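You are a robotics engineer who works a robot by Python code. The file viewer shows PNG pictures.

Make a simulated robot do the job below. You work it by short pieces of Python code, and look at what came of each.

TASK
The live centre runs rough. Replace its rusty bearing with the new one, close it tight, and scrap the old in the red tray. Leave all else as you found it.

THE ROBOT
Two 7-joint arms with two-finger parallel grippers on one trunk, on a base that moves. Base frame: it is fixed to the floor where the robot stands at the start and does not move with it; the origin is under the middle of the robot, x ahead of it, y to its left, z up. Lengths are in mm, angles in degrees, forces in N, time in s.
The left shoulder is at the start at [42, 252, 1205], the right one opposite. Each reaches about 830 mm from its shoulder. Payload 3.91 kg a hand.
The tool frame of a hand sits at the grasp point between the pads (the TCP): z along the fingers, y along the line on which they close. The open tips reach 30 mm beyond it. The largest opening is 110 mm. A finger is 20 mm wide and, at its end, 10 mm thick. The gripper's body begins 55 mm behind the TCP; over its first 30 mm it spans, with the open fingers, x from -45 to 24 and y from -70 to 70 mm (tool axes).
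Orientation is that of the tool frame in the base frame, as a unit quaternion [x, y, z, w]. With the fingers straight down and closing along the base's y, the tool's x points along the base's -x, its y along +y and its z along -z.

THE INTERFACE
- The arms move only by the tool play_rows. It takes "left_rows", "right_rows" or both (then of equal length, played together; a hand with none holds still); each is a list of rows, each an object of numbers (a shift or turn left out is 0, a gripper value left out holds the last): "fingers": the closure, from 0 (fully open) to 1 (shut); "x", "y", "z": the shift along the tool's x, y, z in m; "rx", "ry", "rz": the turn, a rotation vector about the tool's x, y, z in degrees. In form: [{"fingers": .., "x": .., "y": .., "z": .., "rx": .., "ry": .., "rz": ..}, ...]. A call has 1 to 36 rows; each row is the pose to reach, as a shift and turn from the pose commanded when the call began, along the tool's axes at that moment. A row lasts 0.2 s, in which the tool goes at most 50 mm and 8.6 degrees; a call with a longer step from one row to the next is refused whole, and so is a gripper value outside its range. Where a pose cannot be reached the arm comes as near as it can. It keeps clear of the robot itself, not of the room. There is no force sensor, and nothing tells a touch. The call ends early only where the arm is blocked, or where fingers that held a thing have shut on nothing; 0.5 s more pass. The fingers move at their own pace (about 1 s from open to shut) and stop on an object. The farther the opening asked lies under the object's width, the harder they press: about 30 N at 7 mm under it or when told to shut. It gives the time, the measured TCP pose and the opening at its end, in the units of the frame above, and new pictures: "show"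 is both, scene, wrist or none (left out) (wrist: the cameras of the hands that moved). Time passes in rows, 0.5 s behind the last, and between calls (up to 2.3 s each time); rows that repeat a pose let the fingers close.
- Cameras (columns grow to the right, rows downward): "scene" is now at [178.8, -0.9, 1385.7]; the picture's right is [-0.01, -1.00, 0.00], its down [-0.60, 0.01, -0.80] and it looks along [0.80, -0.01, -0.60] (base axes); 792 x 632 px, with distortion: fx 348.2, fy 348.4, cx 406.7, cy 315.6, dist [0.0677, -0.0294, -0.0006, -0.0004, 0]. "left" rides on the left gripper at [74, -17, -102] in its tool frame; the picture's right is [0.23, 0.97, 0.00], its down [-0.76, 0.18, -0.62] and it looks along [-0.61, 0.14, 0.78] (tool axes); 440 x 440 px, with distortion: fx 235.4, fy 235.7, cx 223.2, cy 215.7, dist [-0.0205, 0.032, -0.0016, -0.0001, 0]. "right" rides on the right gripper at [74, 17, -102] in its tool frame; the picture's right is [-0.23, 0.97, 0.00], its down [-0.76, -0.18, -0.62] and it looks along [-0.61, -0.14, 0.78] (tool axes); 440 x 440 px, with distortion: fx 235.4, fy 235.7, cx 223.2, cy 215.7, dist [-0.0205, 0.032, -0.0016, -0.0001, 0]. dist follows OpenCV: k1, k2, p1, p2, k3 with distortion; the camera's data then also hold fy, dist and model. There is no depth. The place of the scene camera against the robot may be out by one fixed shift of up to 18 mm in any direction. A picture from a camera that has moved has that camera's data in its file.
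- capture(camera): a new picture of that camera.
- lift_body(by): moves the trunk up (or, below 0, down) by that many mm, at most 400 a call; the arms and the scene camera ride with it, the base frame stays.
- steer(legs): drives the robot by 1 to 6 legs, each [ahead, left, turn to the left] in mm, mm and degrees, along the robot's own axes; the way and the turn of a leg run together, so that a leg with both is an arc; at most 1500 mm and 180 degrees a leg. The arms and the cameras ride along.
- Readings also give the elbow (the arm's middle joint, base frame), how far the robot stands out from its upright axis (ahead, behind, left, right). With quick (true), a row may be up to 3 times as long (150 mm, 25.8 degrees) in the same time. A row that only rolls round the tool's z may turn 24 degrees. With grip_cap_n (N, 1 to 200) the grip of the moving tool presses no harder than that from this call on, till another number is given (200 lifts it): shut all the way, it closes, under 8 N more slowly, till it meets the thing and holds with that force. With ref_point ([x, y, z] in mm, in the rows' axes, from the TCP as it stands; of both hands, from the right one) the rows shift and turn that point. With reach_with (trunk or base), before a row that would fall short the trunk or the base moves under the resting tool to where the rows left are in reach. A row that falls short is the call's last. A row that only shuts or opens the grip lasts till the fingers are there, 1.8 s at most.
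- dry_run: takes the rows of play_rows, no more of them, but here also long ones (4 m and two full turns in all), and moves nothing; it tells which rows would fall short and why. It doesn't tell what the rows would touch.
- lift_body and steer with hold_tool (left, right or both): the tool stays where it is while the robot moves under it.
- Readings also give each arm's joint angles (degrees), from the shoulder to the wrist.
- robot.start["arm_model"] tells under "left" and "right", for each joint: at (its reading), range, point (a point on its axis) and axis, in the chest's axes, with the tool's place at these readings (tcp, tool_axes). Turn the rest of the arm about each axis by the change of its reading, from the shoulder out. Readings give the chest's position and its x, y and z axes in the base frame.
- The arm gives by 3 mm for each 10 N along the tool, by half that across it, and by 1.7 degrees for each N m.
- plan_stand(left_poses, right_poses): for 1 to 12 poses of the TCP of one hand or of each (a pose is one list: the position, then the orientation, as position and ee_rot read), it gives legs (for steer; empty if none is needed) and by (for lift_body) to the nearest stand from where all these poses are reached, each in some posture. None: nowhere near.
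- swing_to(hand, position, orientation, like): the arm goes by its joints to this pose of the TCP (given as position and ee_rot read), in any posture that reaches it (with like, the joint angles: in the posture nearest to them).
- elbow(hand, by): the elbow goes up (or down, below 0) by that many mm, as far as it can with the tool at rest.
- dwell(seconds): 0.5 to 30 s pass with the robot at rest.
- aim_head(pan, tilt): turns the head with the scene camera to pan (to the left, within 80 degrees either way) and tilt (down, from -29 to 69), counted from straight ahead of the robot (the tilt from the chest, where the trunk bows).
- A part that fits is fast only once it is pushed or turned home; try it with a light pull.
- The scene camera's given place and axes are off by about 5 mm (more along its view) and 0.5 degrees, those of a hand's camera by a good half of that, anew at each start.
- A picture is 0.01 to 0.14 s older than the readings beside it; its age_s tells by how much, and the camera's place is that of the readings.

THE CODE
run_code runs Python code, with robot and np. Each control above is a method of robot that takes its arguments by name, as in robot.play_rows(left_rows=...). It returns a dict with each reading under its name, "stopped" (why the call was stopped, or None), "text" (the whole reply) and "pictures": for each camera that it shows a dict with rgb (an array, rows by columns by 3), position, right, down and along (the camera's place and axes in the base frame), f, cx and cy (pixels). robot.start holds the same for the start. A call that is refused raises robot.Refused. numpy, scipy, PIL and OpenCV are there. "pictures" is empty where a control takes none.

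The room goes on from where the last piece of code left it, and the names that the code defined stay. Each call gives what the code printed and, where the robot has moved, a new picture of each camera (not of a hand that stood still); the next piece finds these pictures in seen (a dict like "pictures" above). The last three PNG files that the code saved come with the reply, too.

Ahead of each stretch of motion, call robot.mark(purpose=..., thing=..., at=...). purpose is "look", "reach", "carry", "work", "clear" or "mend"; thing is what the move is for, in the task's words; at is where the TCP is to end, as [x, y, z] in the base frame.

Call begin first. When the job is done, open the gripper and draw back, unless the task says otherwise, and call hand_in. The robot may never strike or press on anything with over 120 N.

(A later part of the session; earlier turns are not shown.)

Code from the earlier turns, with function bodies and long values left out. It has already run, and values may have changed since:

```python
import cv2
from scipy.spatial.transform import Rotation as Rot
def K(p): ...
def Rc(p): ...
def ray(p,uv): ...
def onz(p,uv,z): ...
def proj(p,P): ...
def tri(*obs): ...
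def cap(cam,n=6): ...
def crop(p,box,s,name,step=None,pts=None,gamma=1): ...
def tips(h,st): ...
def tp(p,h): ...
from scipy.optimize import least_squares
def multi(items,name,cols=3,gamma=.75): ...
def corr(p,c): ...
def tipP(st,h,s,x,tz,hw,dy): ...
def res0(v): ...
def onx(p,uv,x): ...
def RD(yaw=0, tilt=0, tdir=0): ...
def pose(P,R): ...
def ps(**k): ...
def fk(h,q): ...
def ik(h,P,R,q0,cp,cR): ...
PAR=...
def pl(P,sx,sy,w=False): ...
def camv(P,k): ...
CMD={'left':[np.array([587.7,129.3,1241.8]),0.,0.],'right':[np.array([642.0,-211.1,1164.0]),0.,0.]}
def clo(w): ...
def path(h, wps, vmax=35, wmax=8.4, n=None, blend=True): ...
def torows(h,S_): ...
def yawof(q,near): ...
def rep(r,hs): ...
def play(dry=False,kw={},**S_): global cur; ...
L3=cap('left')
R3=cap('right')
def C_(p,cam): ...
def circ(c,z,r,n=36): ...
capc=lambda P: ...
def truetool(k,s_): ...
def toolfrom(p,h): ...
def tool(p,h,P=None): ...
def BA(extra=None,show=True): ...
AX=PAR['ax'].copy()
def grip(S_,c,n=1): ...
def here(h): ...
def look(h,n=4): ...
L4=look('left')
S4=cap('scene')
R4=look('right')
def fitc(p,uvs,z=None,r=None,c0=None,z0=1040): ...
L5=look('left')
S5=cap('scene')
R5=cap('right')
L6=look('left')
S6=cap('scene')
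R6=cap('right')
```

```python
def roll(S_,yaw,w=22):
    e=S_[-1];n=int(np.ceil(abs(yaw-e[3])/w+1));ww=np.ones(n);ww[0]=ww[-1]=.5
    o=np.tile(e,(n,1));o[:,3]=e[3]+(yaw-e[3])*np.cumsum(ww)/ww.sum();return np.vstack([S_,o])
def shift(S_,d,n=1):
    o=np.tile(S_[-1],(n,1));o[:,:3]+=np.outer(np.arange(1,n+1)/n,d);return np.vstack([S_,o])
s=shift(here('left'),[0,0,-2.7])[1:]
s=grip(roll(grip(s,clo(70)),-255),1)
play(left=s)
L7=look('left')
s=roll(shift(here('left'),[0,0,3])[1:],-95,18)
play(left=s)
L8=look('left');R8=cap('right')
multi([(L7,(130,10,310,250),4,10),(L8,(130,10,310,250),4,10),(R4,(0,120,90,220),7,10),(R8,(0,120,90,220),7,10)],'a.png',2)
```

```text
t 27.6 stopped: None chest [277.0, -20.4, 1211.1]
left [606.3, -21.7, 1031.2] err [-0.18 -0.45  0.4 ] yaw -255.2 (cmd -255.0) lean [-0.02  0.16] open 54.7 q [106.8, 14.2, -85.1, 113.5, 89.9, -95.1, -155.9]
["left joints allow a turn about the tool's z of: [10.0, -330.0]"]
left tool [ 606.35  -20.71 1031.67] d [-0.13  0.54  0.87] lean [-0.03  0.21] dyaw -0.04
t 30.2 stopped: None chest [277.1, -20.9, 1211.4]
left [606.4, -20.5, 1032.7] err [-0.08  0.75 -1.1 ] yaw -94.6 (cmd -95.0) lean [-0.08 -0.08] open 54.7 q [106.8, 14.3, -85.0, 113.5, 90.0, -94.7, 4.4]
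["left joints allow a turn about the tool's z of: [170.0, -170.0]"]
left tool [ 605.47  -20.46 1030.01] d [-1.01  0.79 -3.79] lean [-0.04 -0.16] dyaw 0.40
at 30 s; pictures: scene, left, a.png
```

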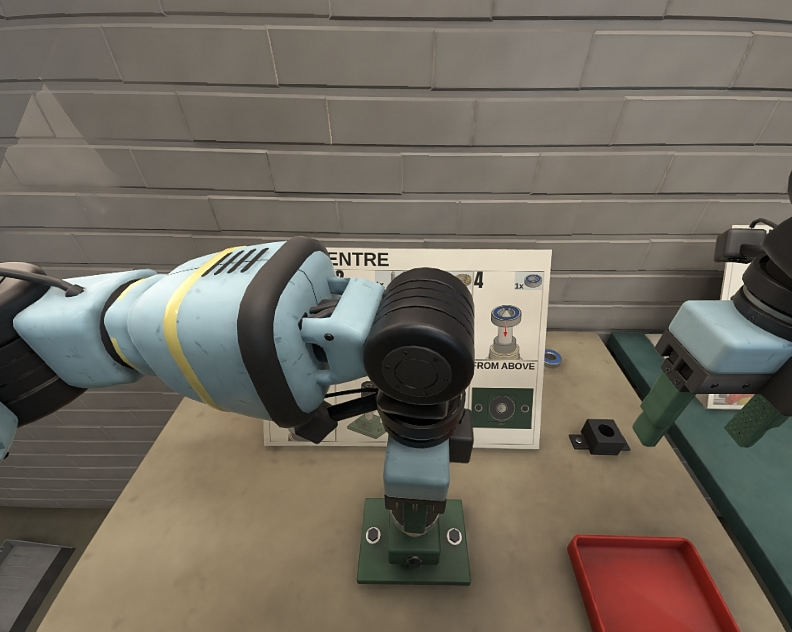

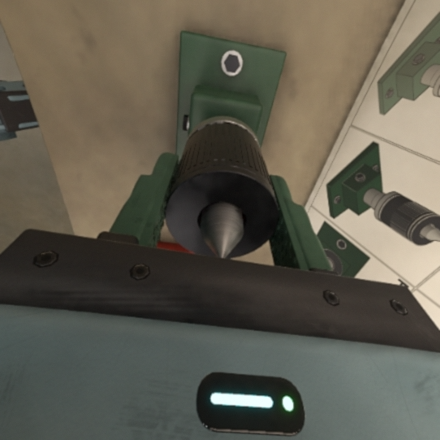

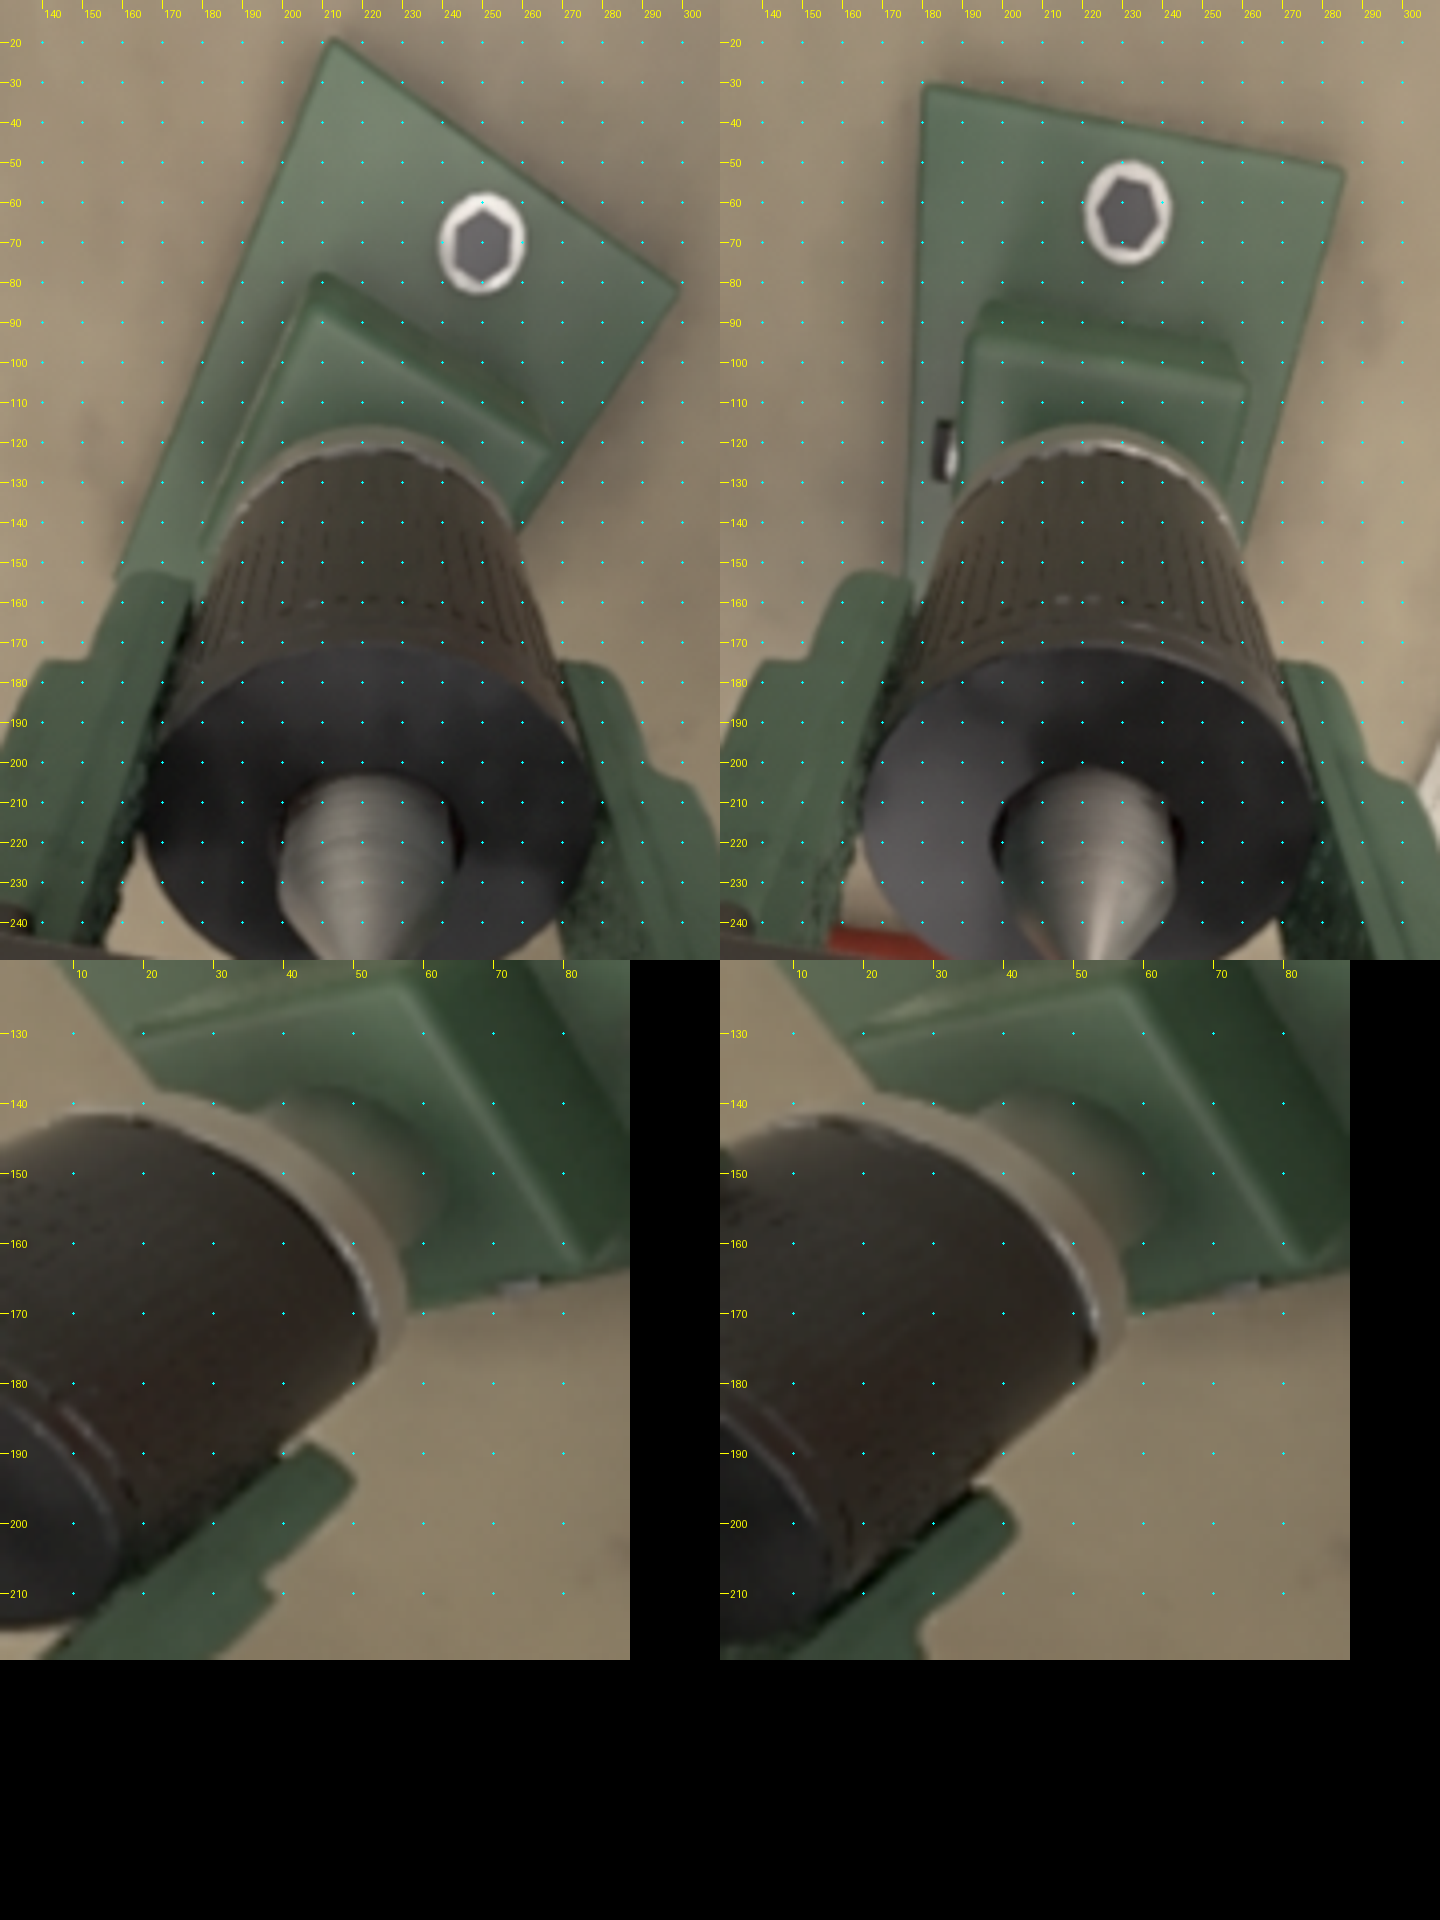

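```python
s=roll(here('left'),62,20)[1:]
play(left=s)
L9=look('left');R9=cap('right')
def imshift(a,b,box):
    x0,y0,x1,y1=box;A=cv2.cvtColor(a['rgb'],cv2.COLOR_RGB2GRAY).astype(np.float32);B=cv2.cvtColor(b['rgb'],cv2.COLOR_RGB2GRAY).astype(np.float32)
    W=np.array([[1,0,x0],[0,1,y0]],np.float32)
    try: c,W=cv2.findTransformECC(A[y0:y1,x0:x1].copy(),B,W,cv2.MOTION_TRANSLATION,(3,100,1e-6),None,1)
    except Exception as e: return np.array([np.nan]*2)
    return W[:,2]-[x0,y0]
print(proj(C_(R4,'right'),[[607,-48,1041],[607,-48,1042]]))
for p in (R5,R6,R8,R9): print(imshift(R4,p,(3,184,22,204))-imshift(R4,p,(60,90,125,160)))
multi([(L8,(130,60,310,250),4,10),(L9,(130,60,310,250),4,10),(R4,(0,120,90,220),7,10),(R9,(0,120,90,220),7,10)],'a.png',2)
```

```text
t 32.4 stopped: None chest [277.1, -20.4, 1211.2]
left [606.1, -21.5, 1032.7] err [-0.38 -0.25 -1.1 ] yaw 62.3 (cmd 62.0) lean [0.1  0.06] open 54.7 q [108.3, 14.3, -86.2, 113.5, 90.8, -93.7, 161.4]
["left joints allow a turn about the tool's z of: [330.0, -10.0]"]
left tool [ 607.57  -20.19 1030.93] d [ 1.09  1.06 -2.87] lean [-0.08  0.2 ] dyaw 0.34
[[  8.2  189.38]
 [  7.42 189.93]]
[-0.38  0.07]
[nan nan]
[-2.26  0.04]
[-2.52  0.55]
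at 32 s; pictures: scene, left, a.png
```

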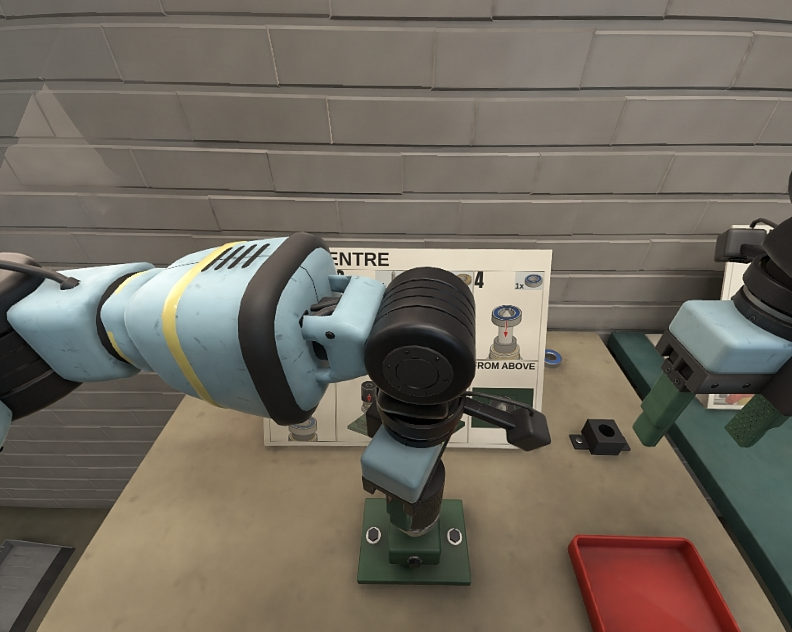

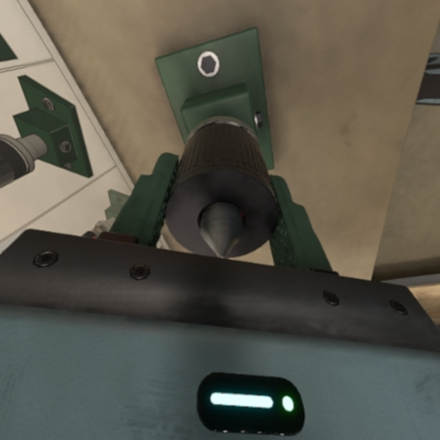

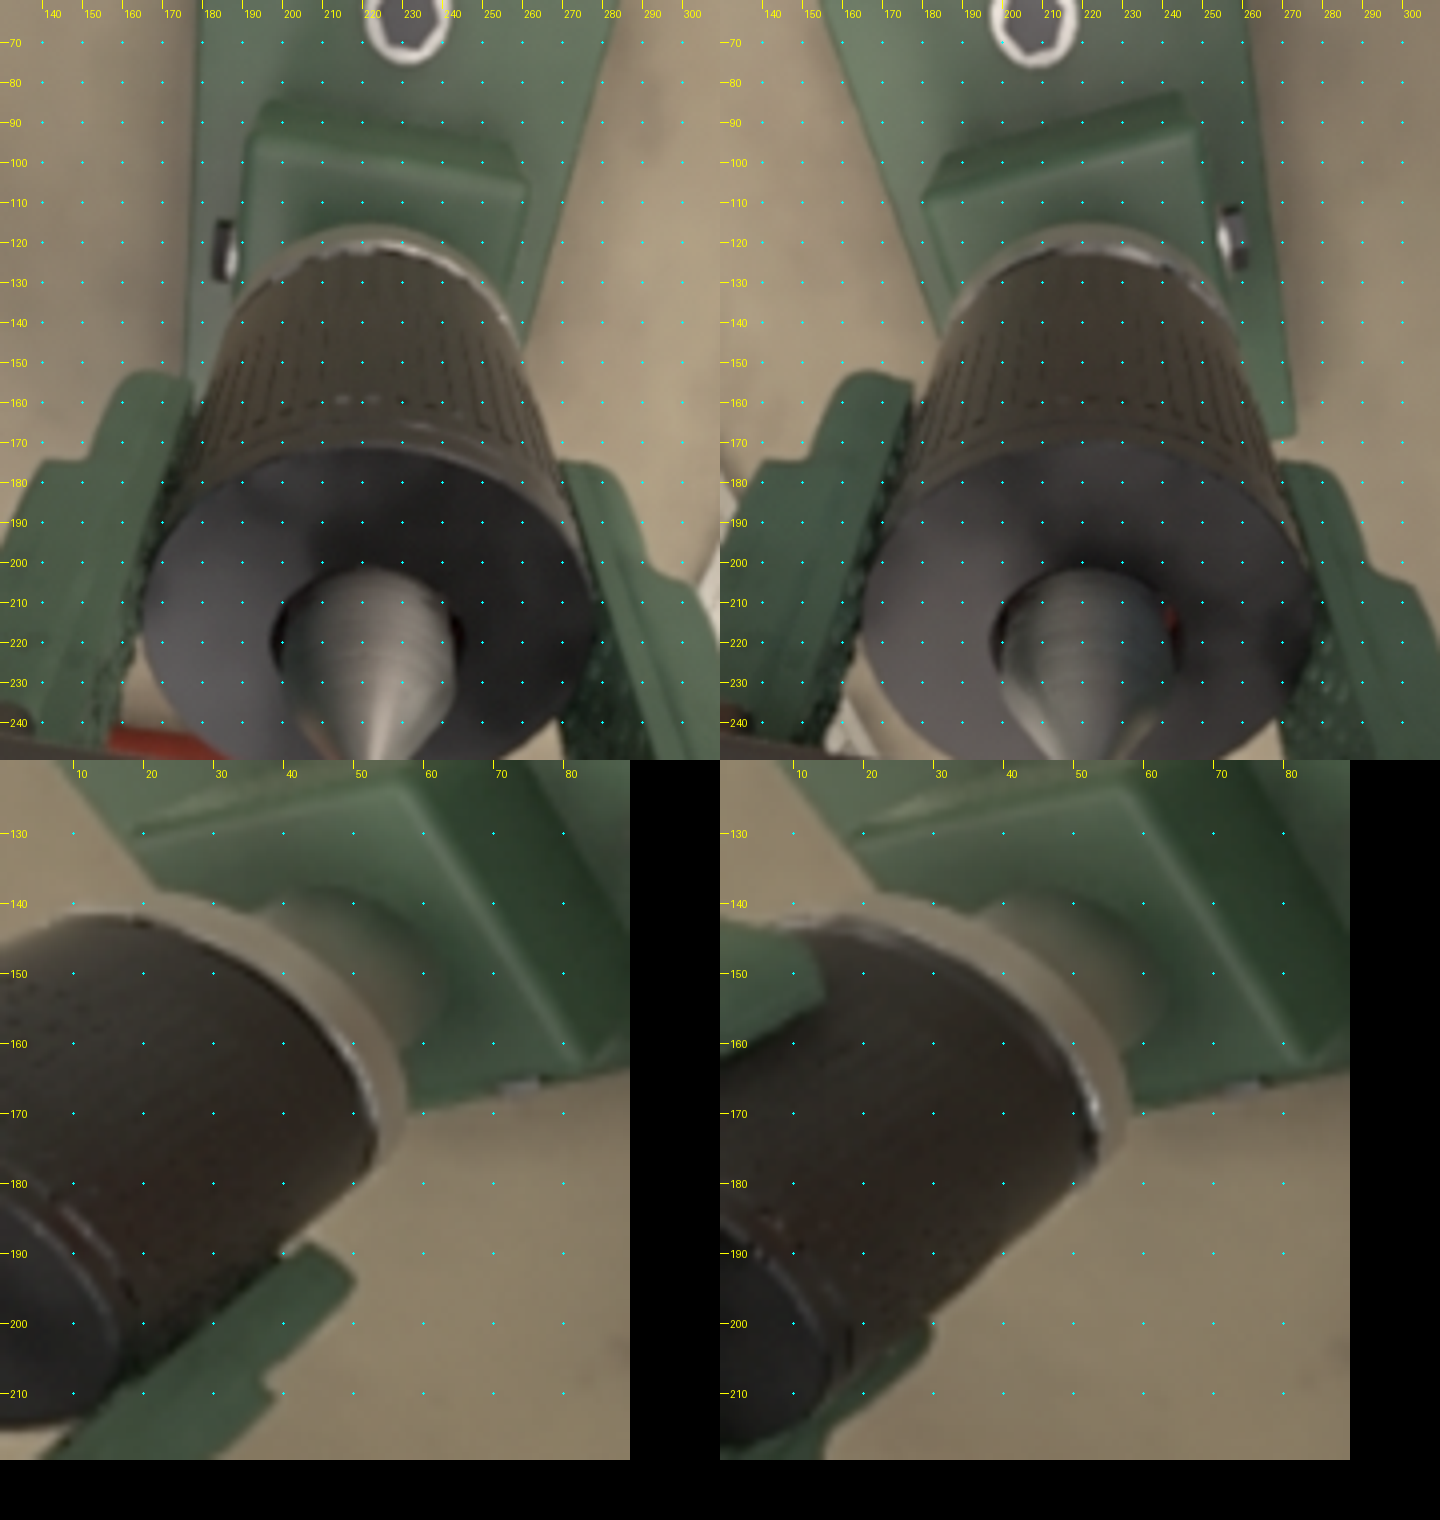

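```python
play(left=shift(here('left'),[0,0,3.5])[1:])
L10=look('left');R10=cap('right')
print(imshift(R9,R10,(3,184,22,204))-imshift(R9,R10,(60,90,125,160)))
print(imshift(L6,L9,(175,45,265,112)),imshift(L9,L10,(175,45,265,112)))
multi([(L9,(130,60,310,270),4,10),(L10,(130,60,310,270),4,10)],'a.png',2)
```

```text
t 32.7 stopped: None chest [277.4, -20.5, 1211.0]
left [606.1, -21.5, 1032.7] err [-0.38 -0.25 -4.6 ] yaw 62.3 (cmd 62.0) lean [0.04 0.16] open 54.7 q [108.3, 14.3, -86.2, 113.6, 90.8, -93.7, 161.5]
["left joints allow a turn about the tool's z of: [330.0, -10.0]"]
left tool [ 607.63  -20.28 1030.93] d [ 1.14  0.98 -6.37] lean [-0.11  0.21] dyaw 0.34
[0.34 0.53]
[ 0.59 -0.63] [ 0.04 -0.06]
at 33 s; pictures: scene, a.png
```

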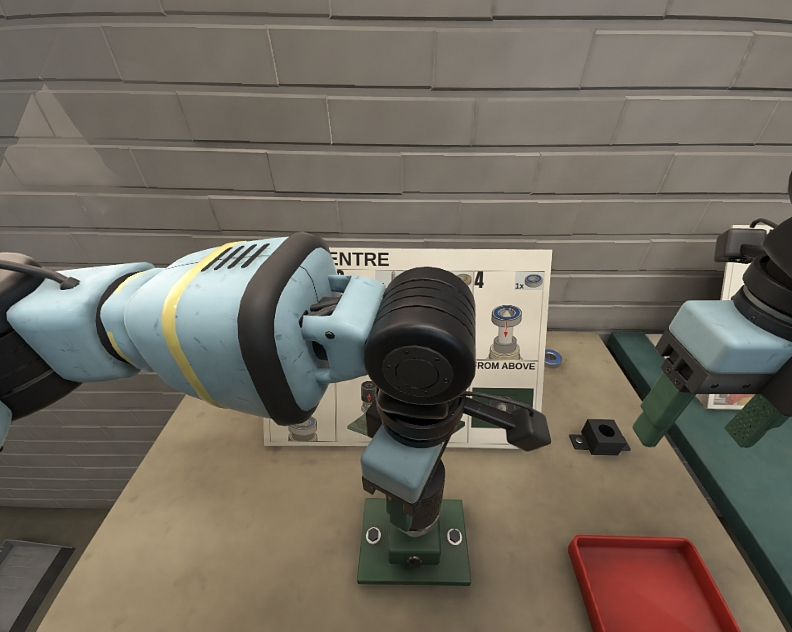

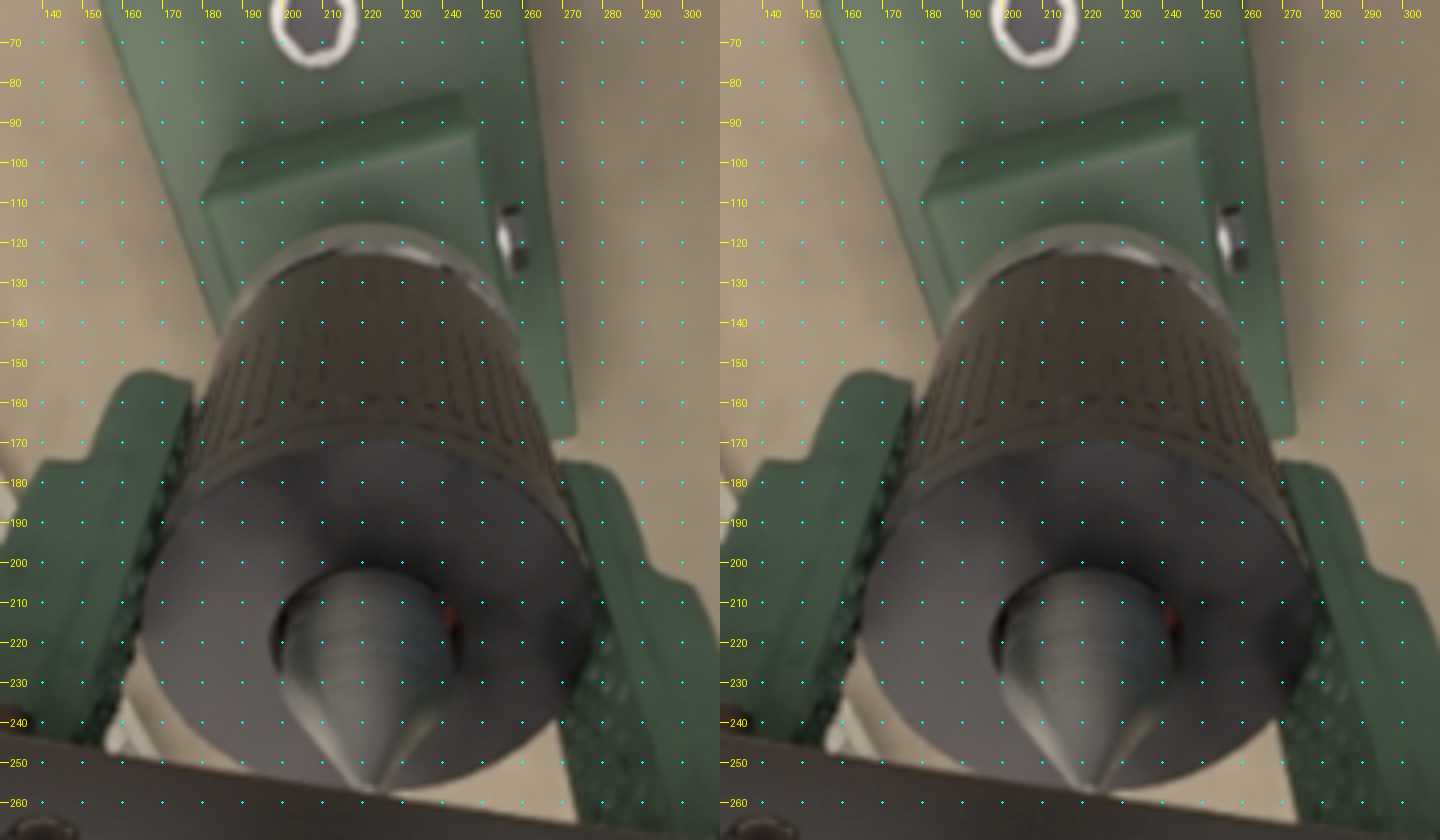

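```python
s=shift(here('left'),[0,0,-4.7])[1:]
s=grip(roll(grip(s,clo(70)),-255),1)
s=roll(shift(s,[0,0,4.5]),-110,20)
play(left=s)
L11=look('left');R11=cap('right')
print(imshift(R4,R11,(3,184,22,204))-imshift(R4,R11,(60,90,125,160)))
multi([(L9,(130,60,310,270),4,10),(L11,(130,60,310,270),4,10),(R9,(0,120,90,220),7,10),(R11,(0,120,90,220),7,10)],'a.png',2)
```

```text
t 39.7 stopped: None chest [277.5, -20.9, 1210.8]
left [606.8, -21.0, 1033.4] err [ 0.32  0.25 -3.7 ] yaw -110.0 (cmd -110.0) lean [-0.03 -0.16] open 54.6 q [107.7, 14.4, -85.3, 113.6, 90.7, -94.3, -10.6]
["left joints allow a turn about the tool's z of: [160.0, -180.0]"]
left tool [ 605.28  -19.12 1032.5 ] d [-1.2   2.13 -4.6 ] lean [ 0.01 -0.23] dyaw 0.28
[-1.43 -4.01]
at 40 s; pictures: scene, left, a.png
```

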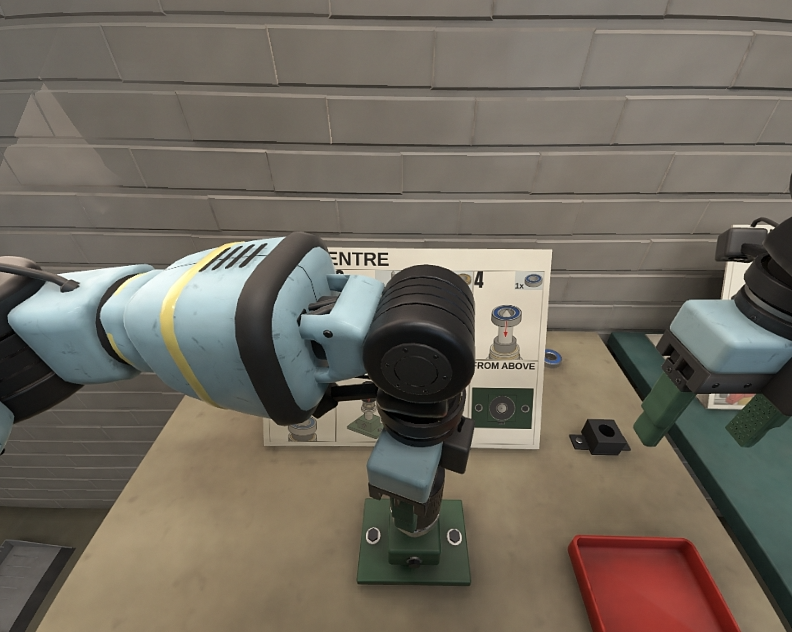

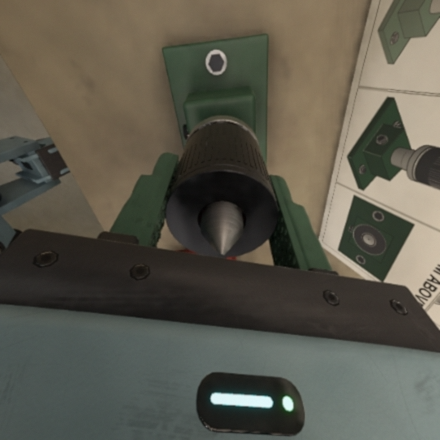

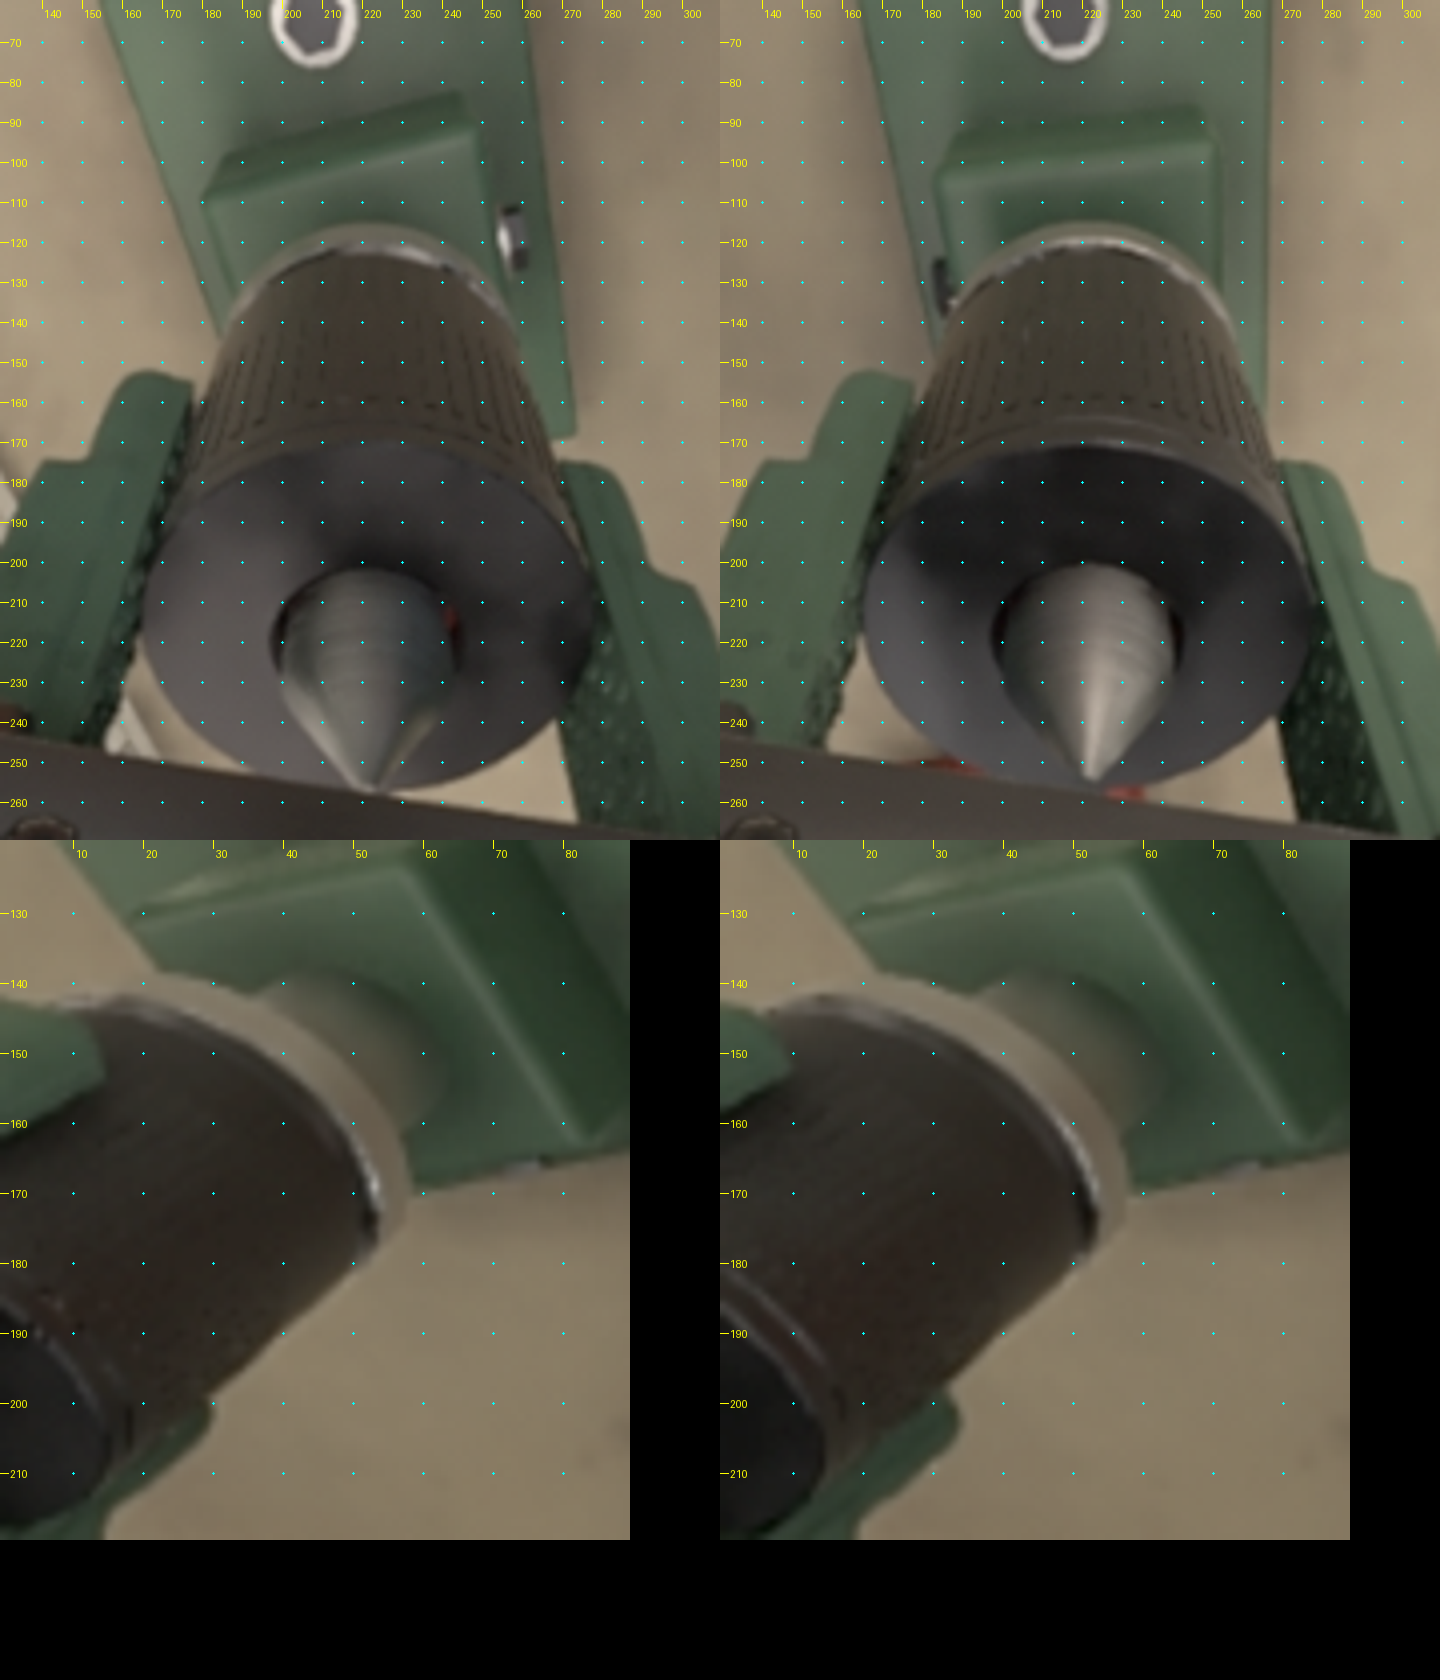

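```python
play(left=roll(here('left'),62,20)[1:])
L12=look('left');R12=cap('right')
print(imshift(L9,L12,(175,45,265,112)))
multi([(L9,(130,90,310,270),3.5,10),(L12,(130,90,310,270),3.5,10),(R9,(0,130,90,220),7,10),(R12,(0,130,90,220),7,10)],'a.png',2)
```

```text
t 42.0 stopped: None chest [276.6, -20.2, 1211.6]
left [605.7, -21.4, 1035.1] err [-0.78 -0.15 -2.  ] yaw 62.0 (cmd 62.0) lean [0.04 0.16] open 54.6 q [109.6, 14.4, -87.5, 113.5, 91.8, -92.4, 161.1]
["left joints allow a turn about the tool's z of: [330.0, -10.0]"]
left tool [ 606.73  -20.95 1034.07] d [ 0.24  0.3  -3.03] lean [-0.06  0.23] dyaw 0.02
[-0.44 -0.12]
at 42 s; pictures: scene, left, a.png
```

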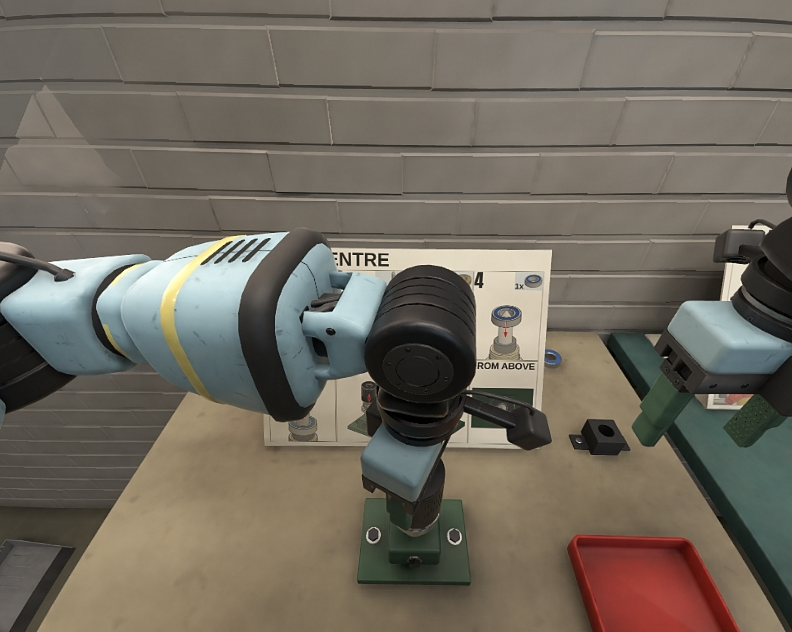

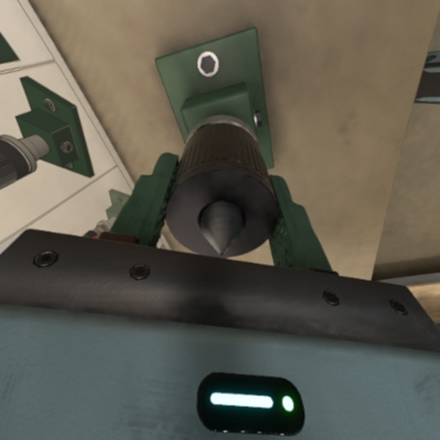

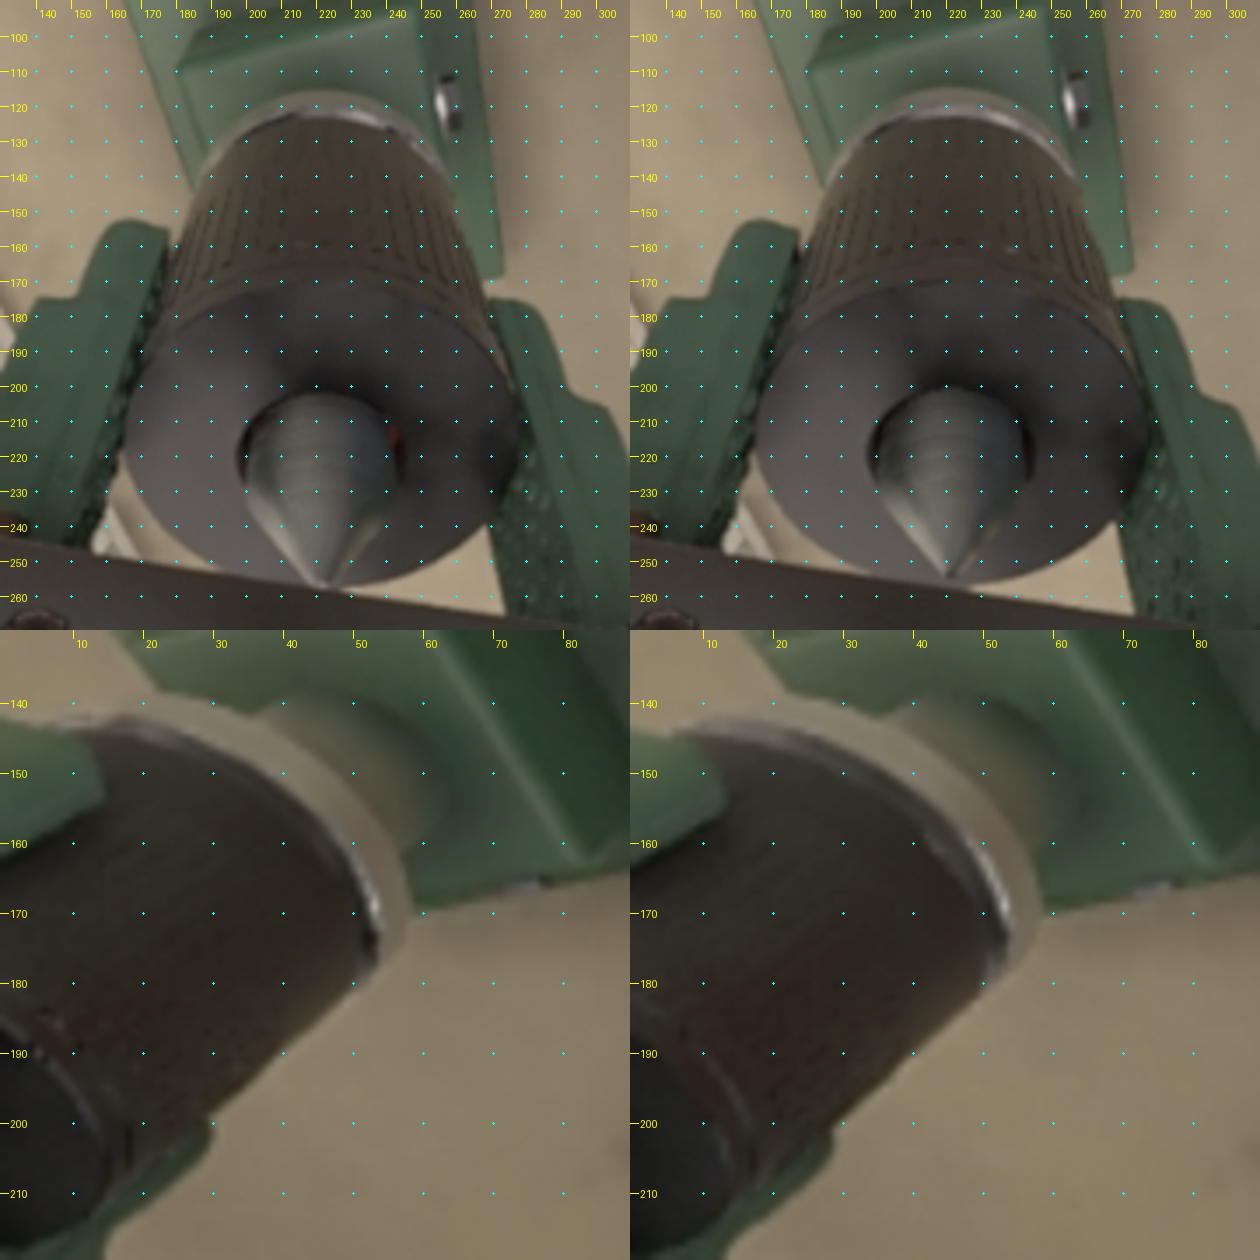

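```python
s=shift(here('left'),[0,0,-3.2])[1:]
s=grip(roll(grip(s,clo(70)),-255),1)
s=roll(shift(s,[0,0,5]),-90,20)
play(left=s)
L13=look('left');R13=cap('right')
multi([(L12,(130,90,310,270),3.5,10),(L13,(130,90,310,270),3.5,10),(R12,(0,130,90,220),7,10),(R13,(0,130,90,220),7,10)],'a.png',2)
```

```text
t 49.1 stopped: None chest [277.8, -19.6, 1210.0]
left [606.6, -20.6, 1034.6] err [ 0.12  0.65 -4.3 ] yaw -89.8 (cmd -90.0) lean [-0.08 -0.08] open 54.7 q [109.1, 14.4, -86.4, 113.6, 91.6, -93.0, 9.4]
["left joints allow a turn about the tool's z of: [180.0, -160.0]"]
left tool [ 604.8   -20.72 1034.13] d [-1.68  0.54 -4.77] lean [ 0.1  -0.32] dyaw 0.27
at 49 s; pictures: scene, left, a.png
```

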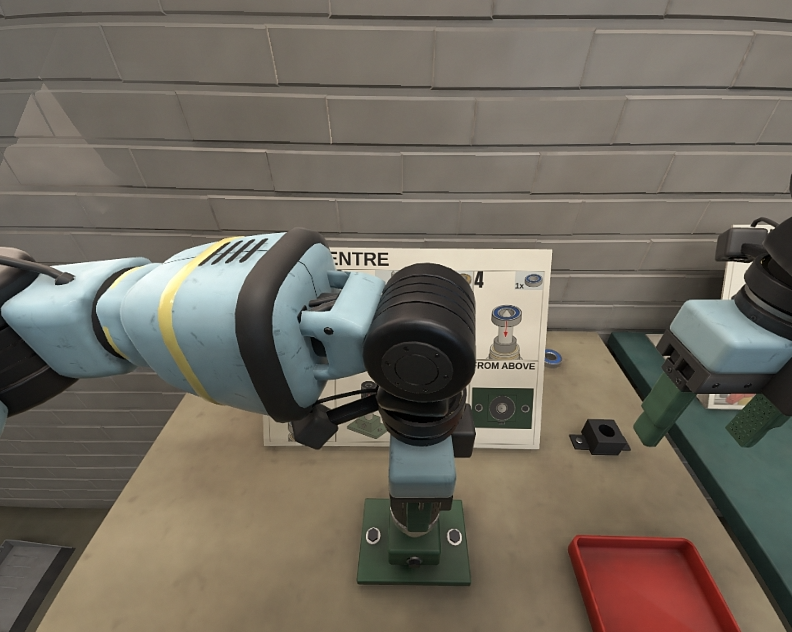

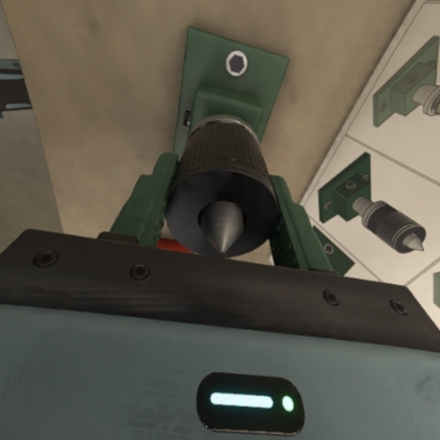

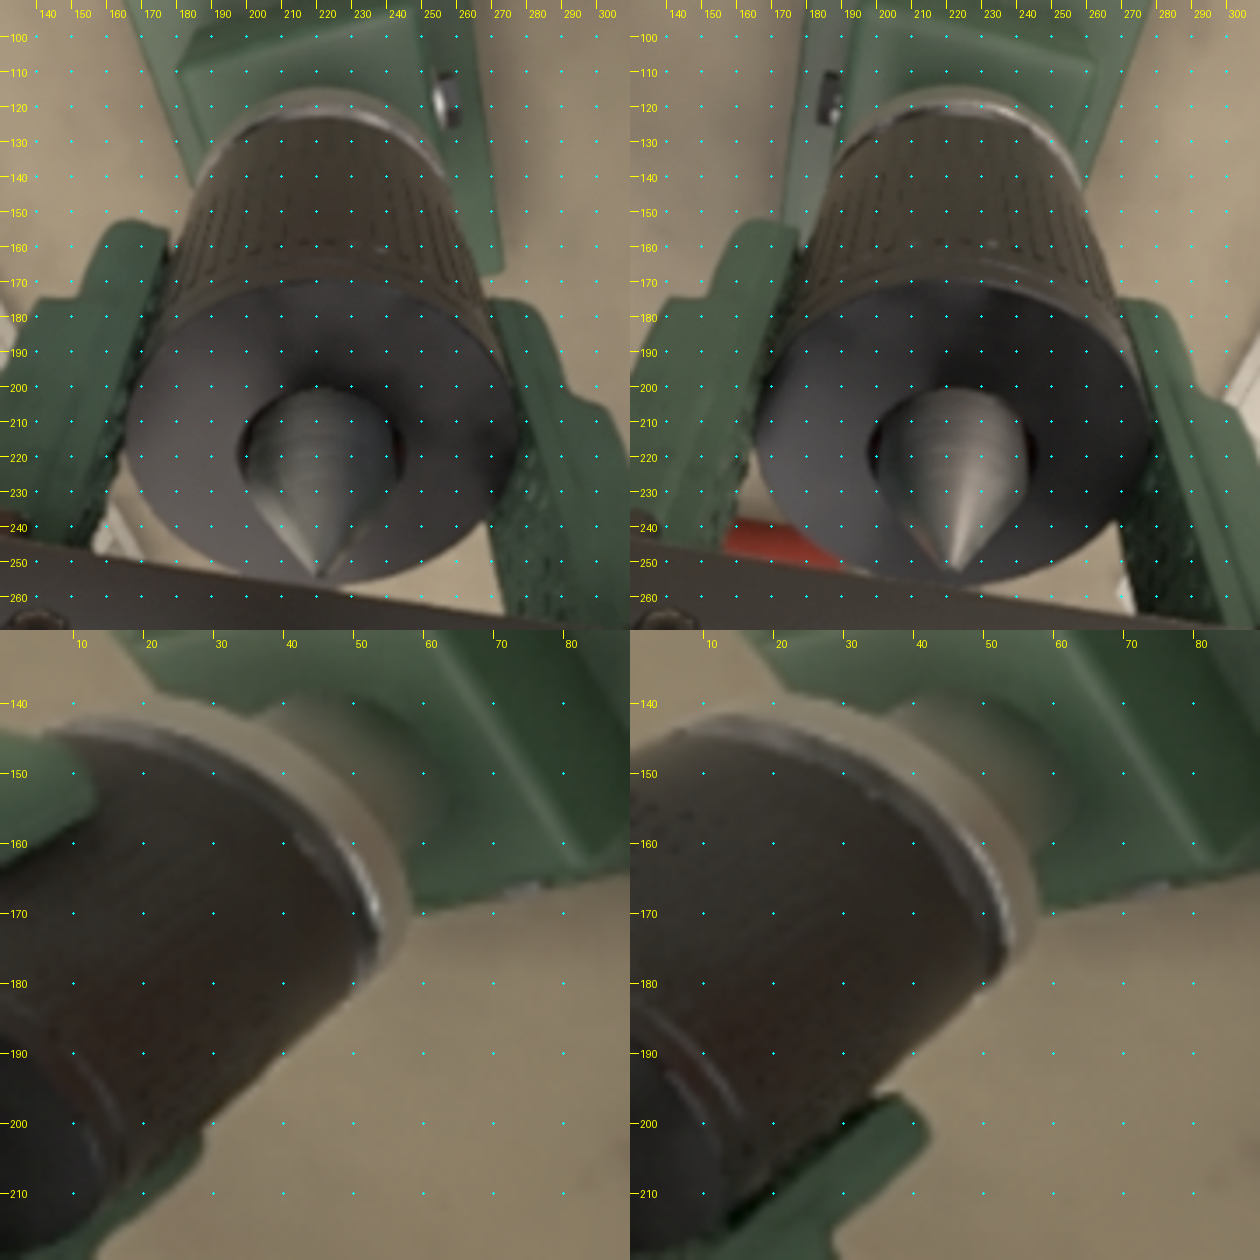

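```python
play(left=roll(here('left'),62,20)[1:])
L14=look('left');R14=cap('right')
multi([(L12,(130,90,310,270),3.5,10),(L14,(130,90,310,270),3.5,10),(R12,(0,130,90,220),7,10),(R14,(0,130,90,220),7,10)],'a.png',2)
```

```text
t 51.3 stopped: None chest [277.0, -19.1, 1211.2]
left [606.3, -20.5, 1035.6] err [-0.18  0.75 -3.3 ] yaw 62.2 (cmd 62.0) lean [0.1  0.06] open 54.7 q [112.0, 14.5, -89.3, 113.5, 93.3, -90.3, 161.1]
["left joints allow a turn about the tool's z of: [330.0, -10.0]"]
left tool [ 607.3   -20.83 1034.38] d [ 0.82  0.42 -4.52] lean [0.08 0.12] dyaw 0.08
at 51 s; pictures: scene, left, a.png
```

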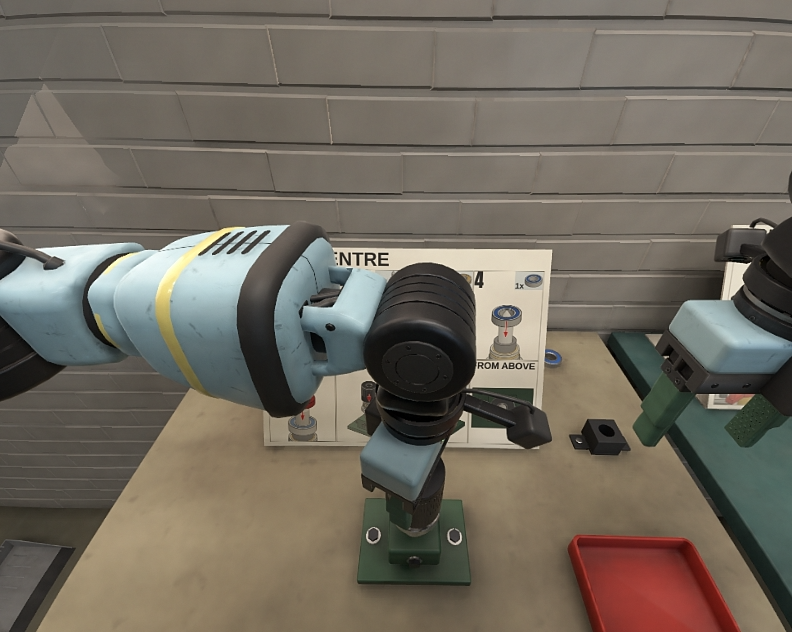

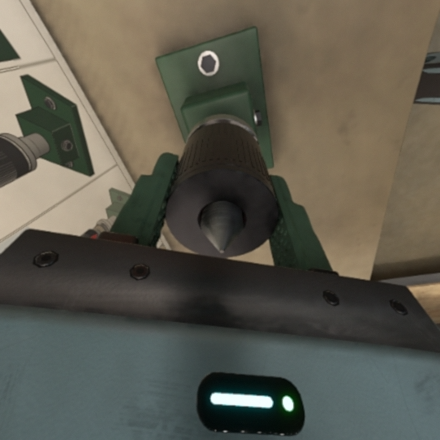

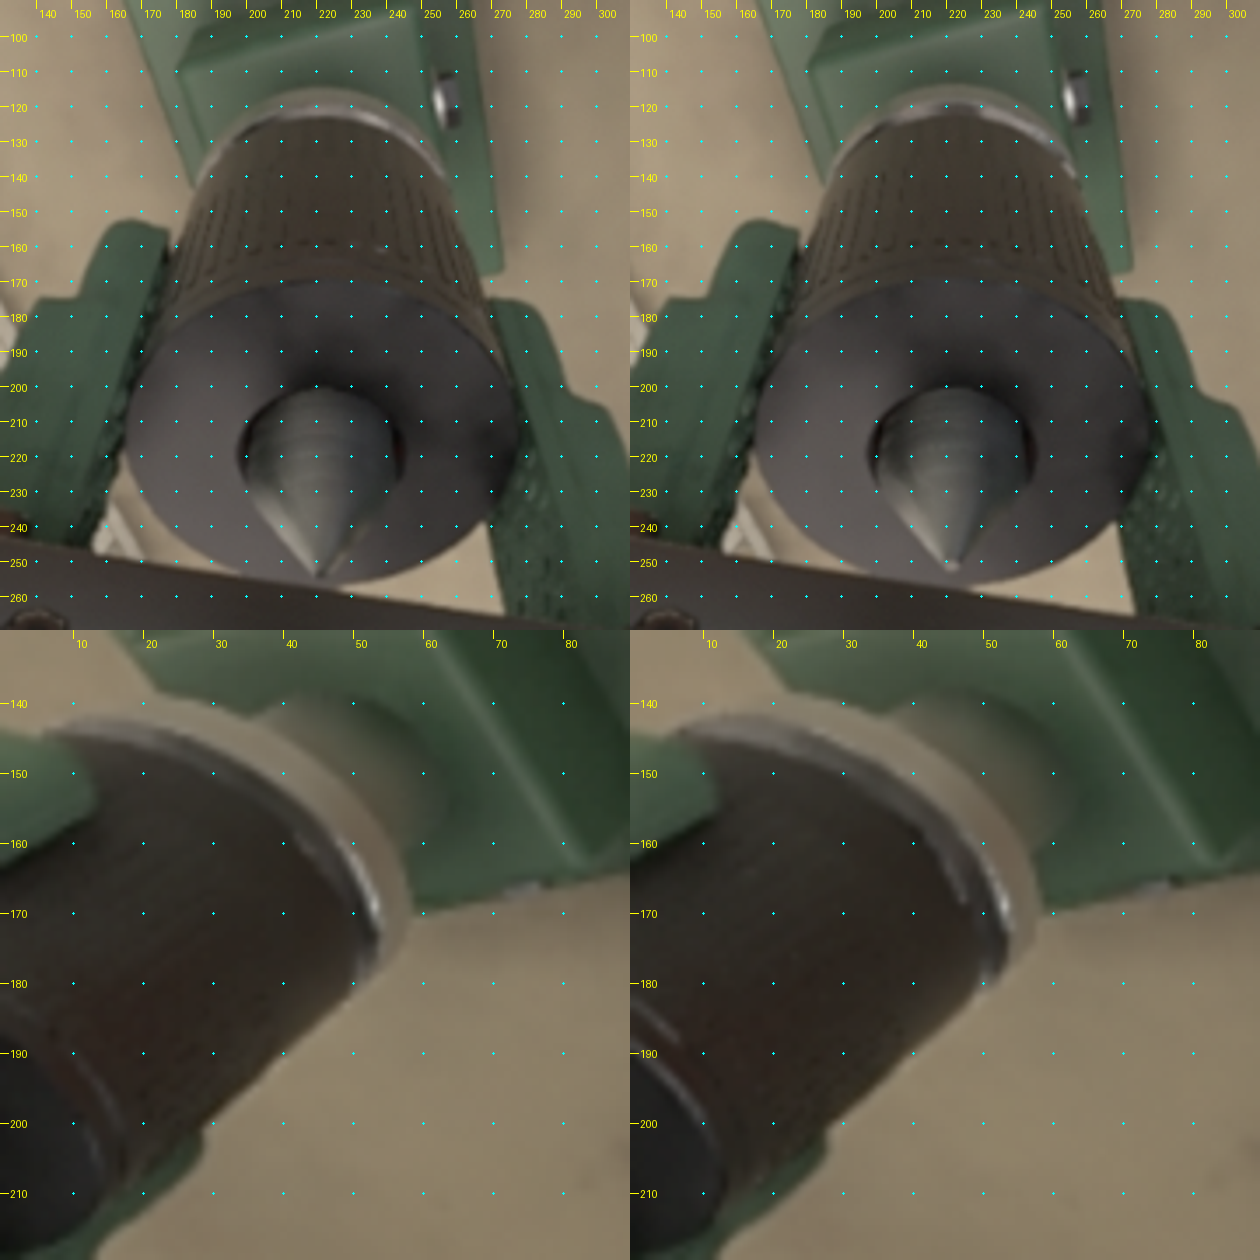

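```python
TOT=1263
def unscrew():
    global TOT
    z=1030+TOT/360*1.5
    s=shift(here('left'),[0,0,z-CMD['left'][0][2]])[1:]
    s=grip(roll(grip(s,clo(70)),-255,23.5),1)
    s=roll(shift(s,[0,0,5.5]),62,21.5)
    play(left=s);TOT+=317;print(TOT,'expected z on thread',1030+TOT/360*1.5)
unscrew()
L15=look('left');R15=cap('right')
multi([(L14,(130,90,310,270),3.5,10),(L15,(130,90,310,270),3.5,10),(R14,(0,130,90,220),7,10),(R15,(0,130,90,220),7,10)],'a.png',2)
```

```text
t 59.4 stopped: None chest [276.8, -19.0, 1211.4]
left [606.2, -20.2, 1039.4] err [-0.28  1.05 -1.36] yaw 62.3 (cmd 62.0) lean [-0.1  -0.06] open 53.9 q [113.7, 14.6, -90.3, 113.4, 94.8, -89.0, 161.0]
["left joints allow a turn about the tool's z of: [330.0, -10.0]"]
1580 expected z on thread 1036.5833333333333
left tool [ 607.52  -20.15 1038.21] d [ 1.04  1.1  -2.55] lean [-0.31  0.09] dyaw 0.46
at 59 s; pictures: scene, left, a.png
```

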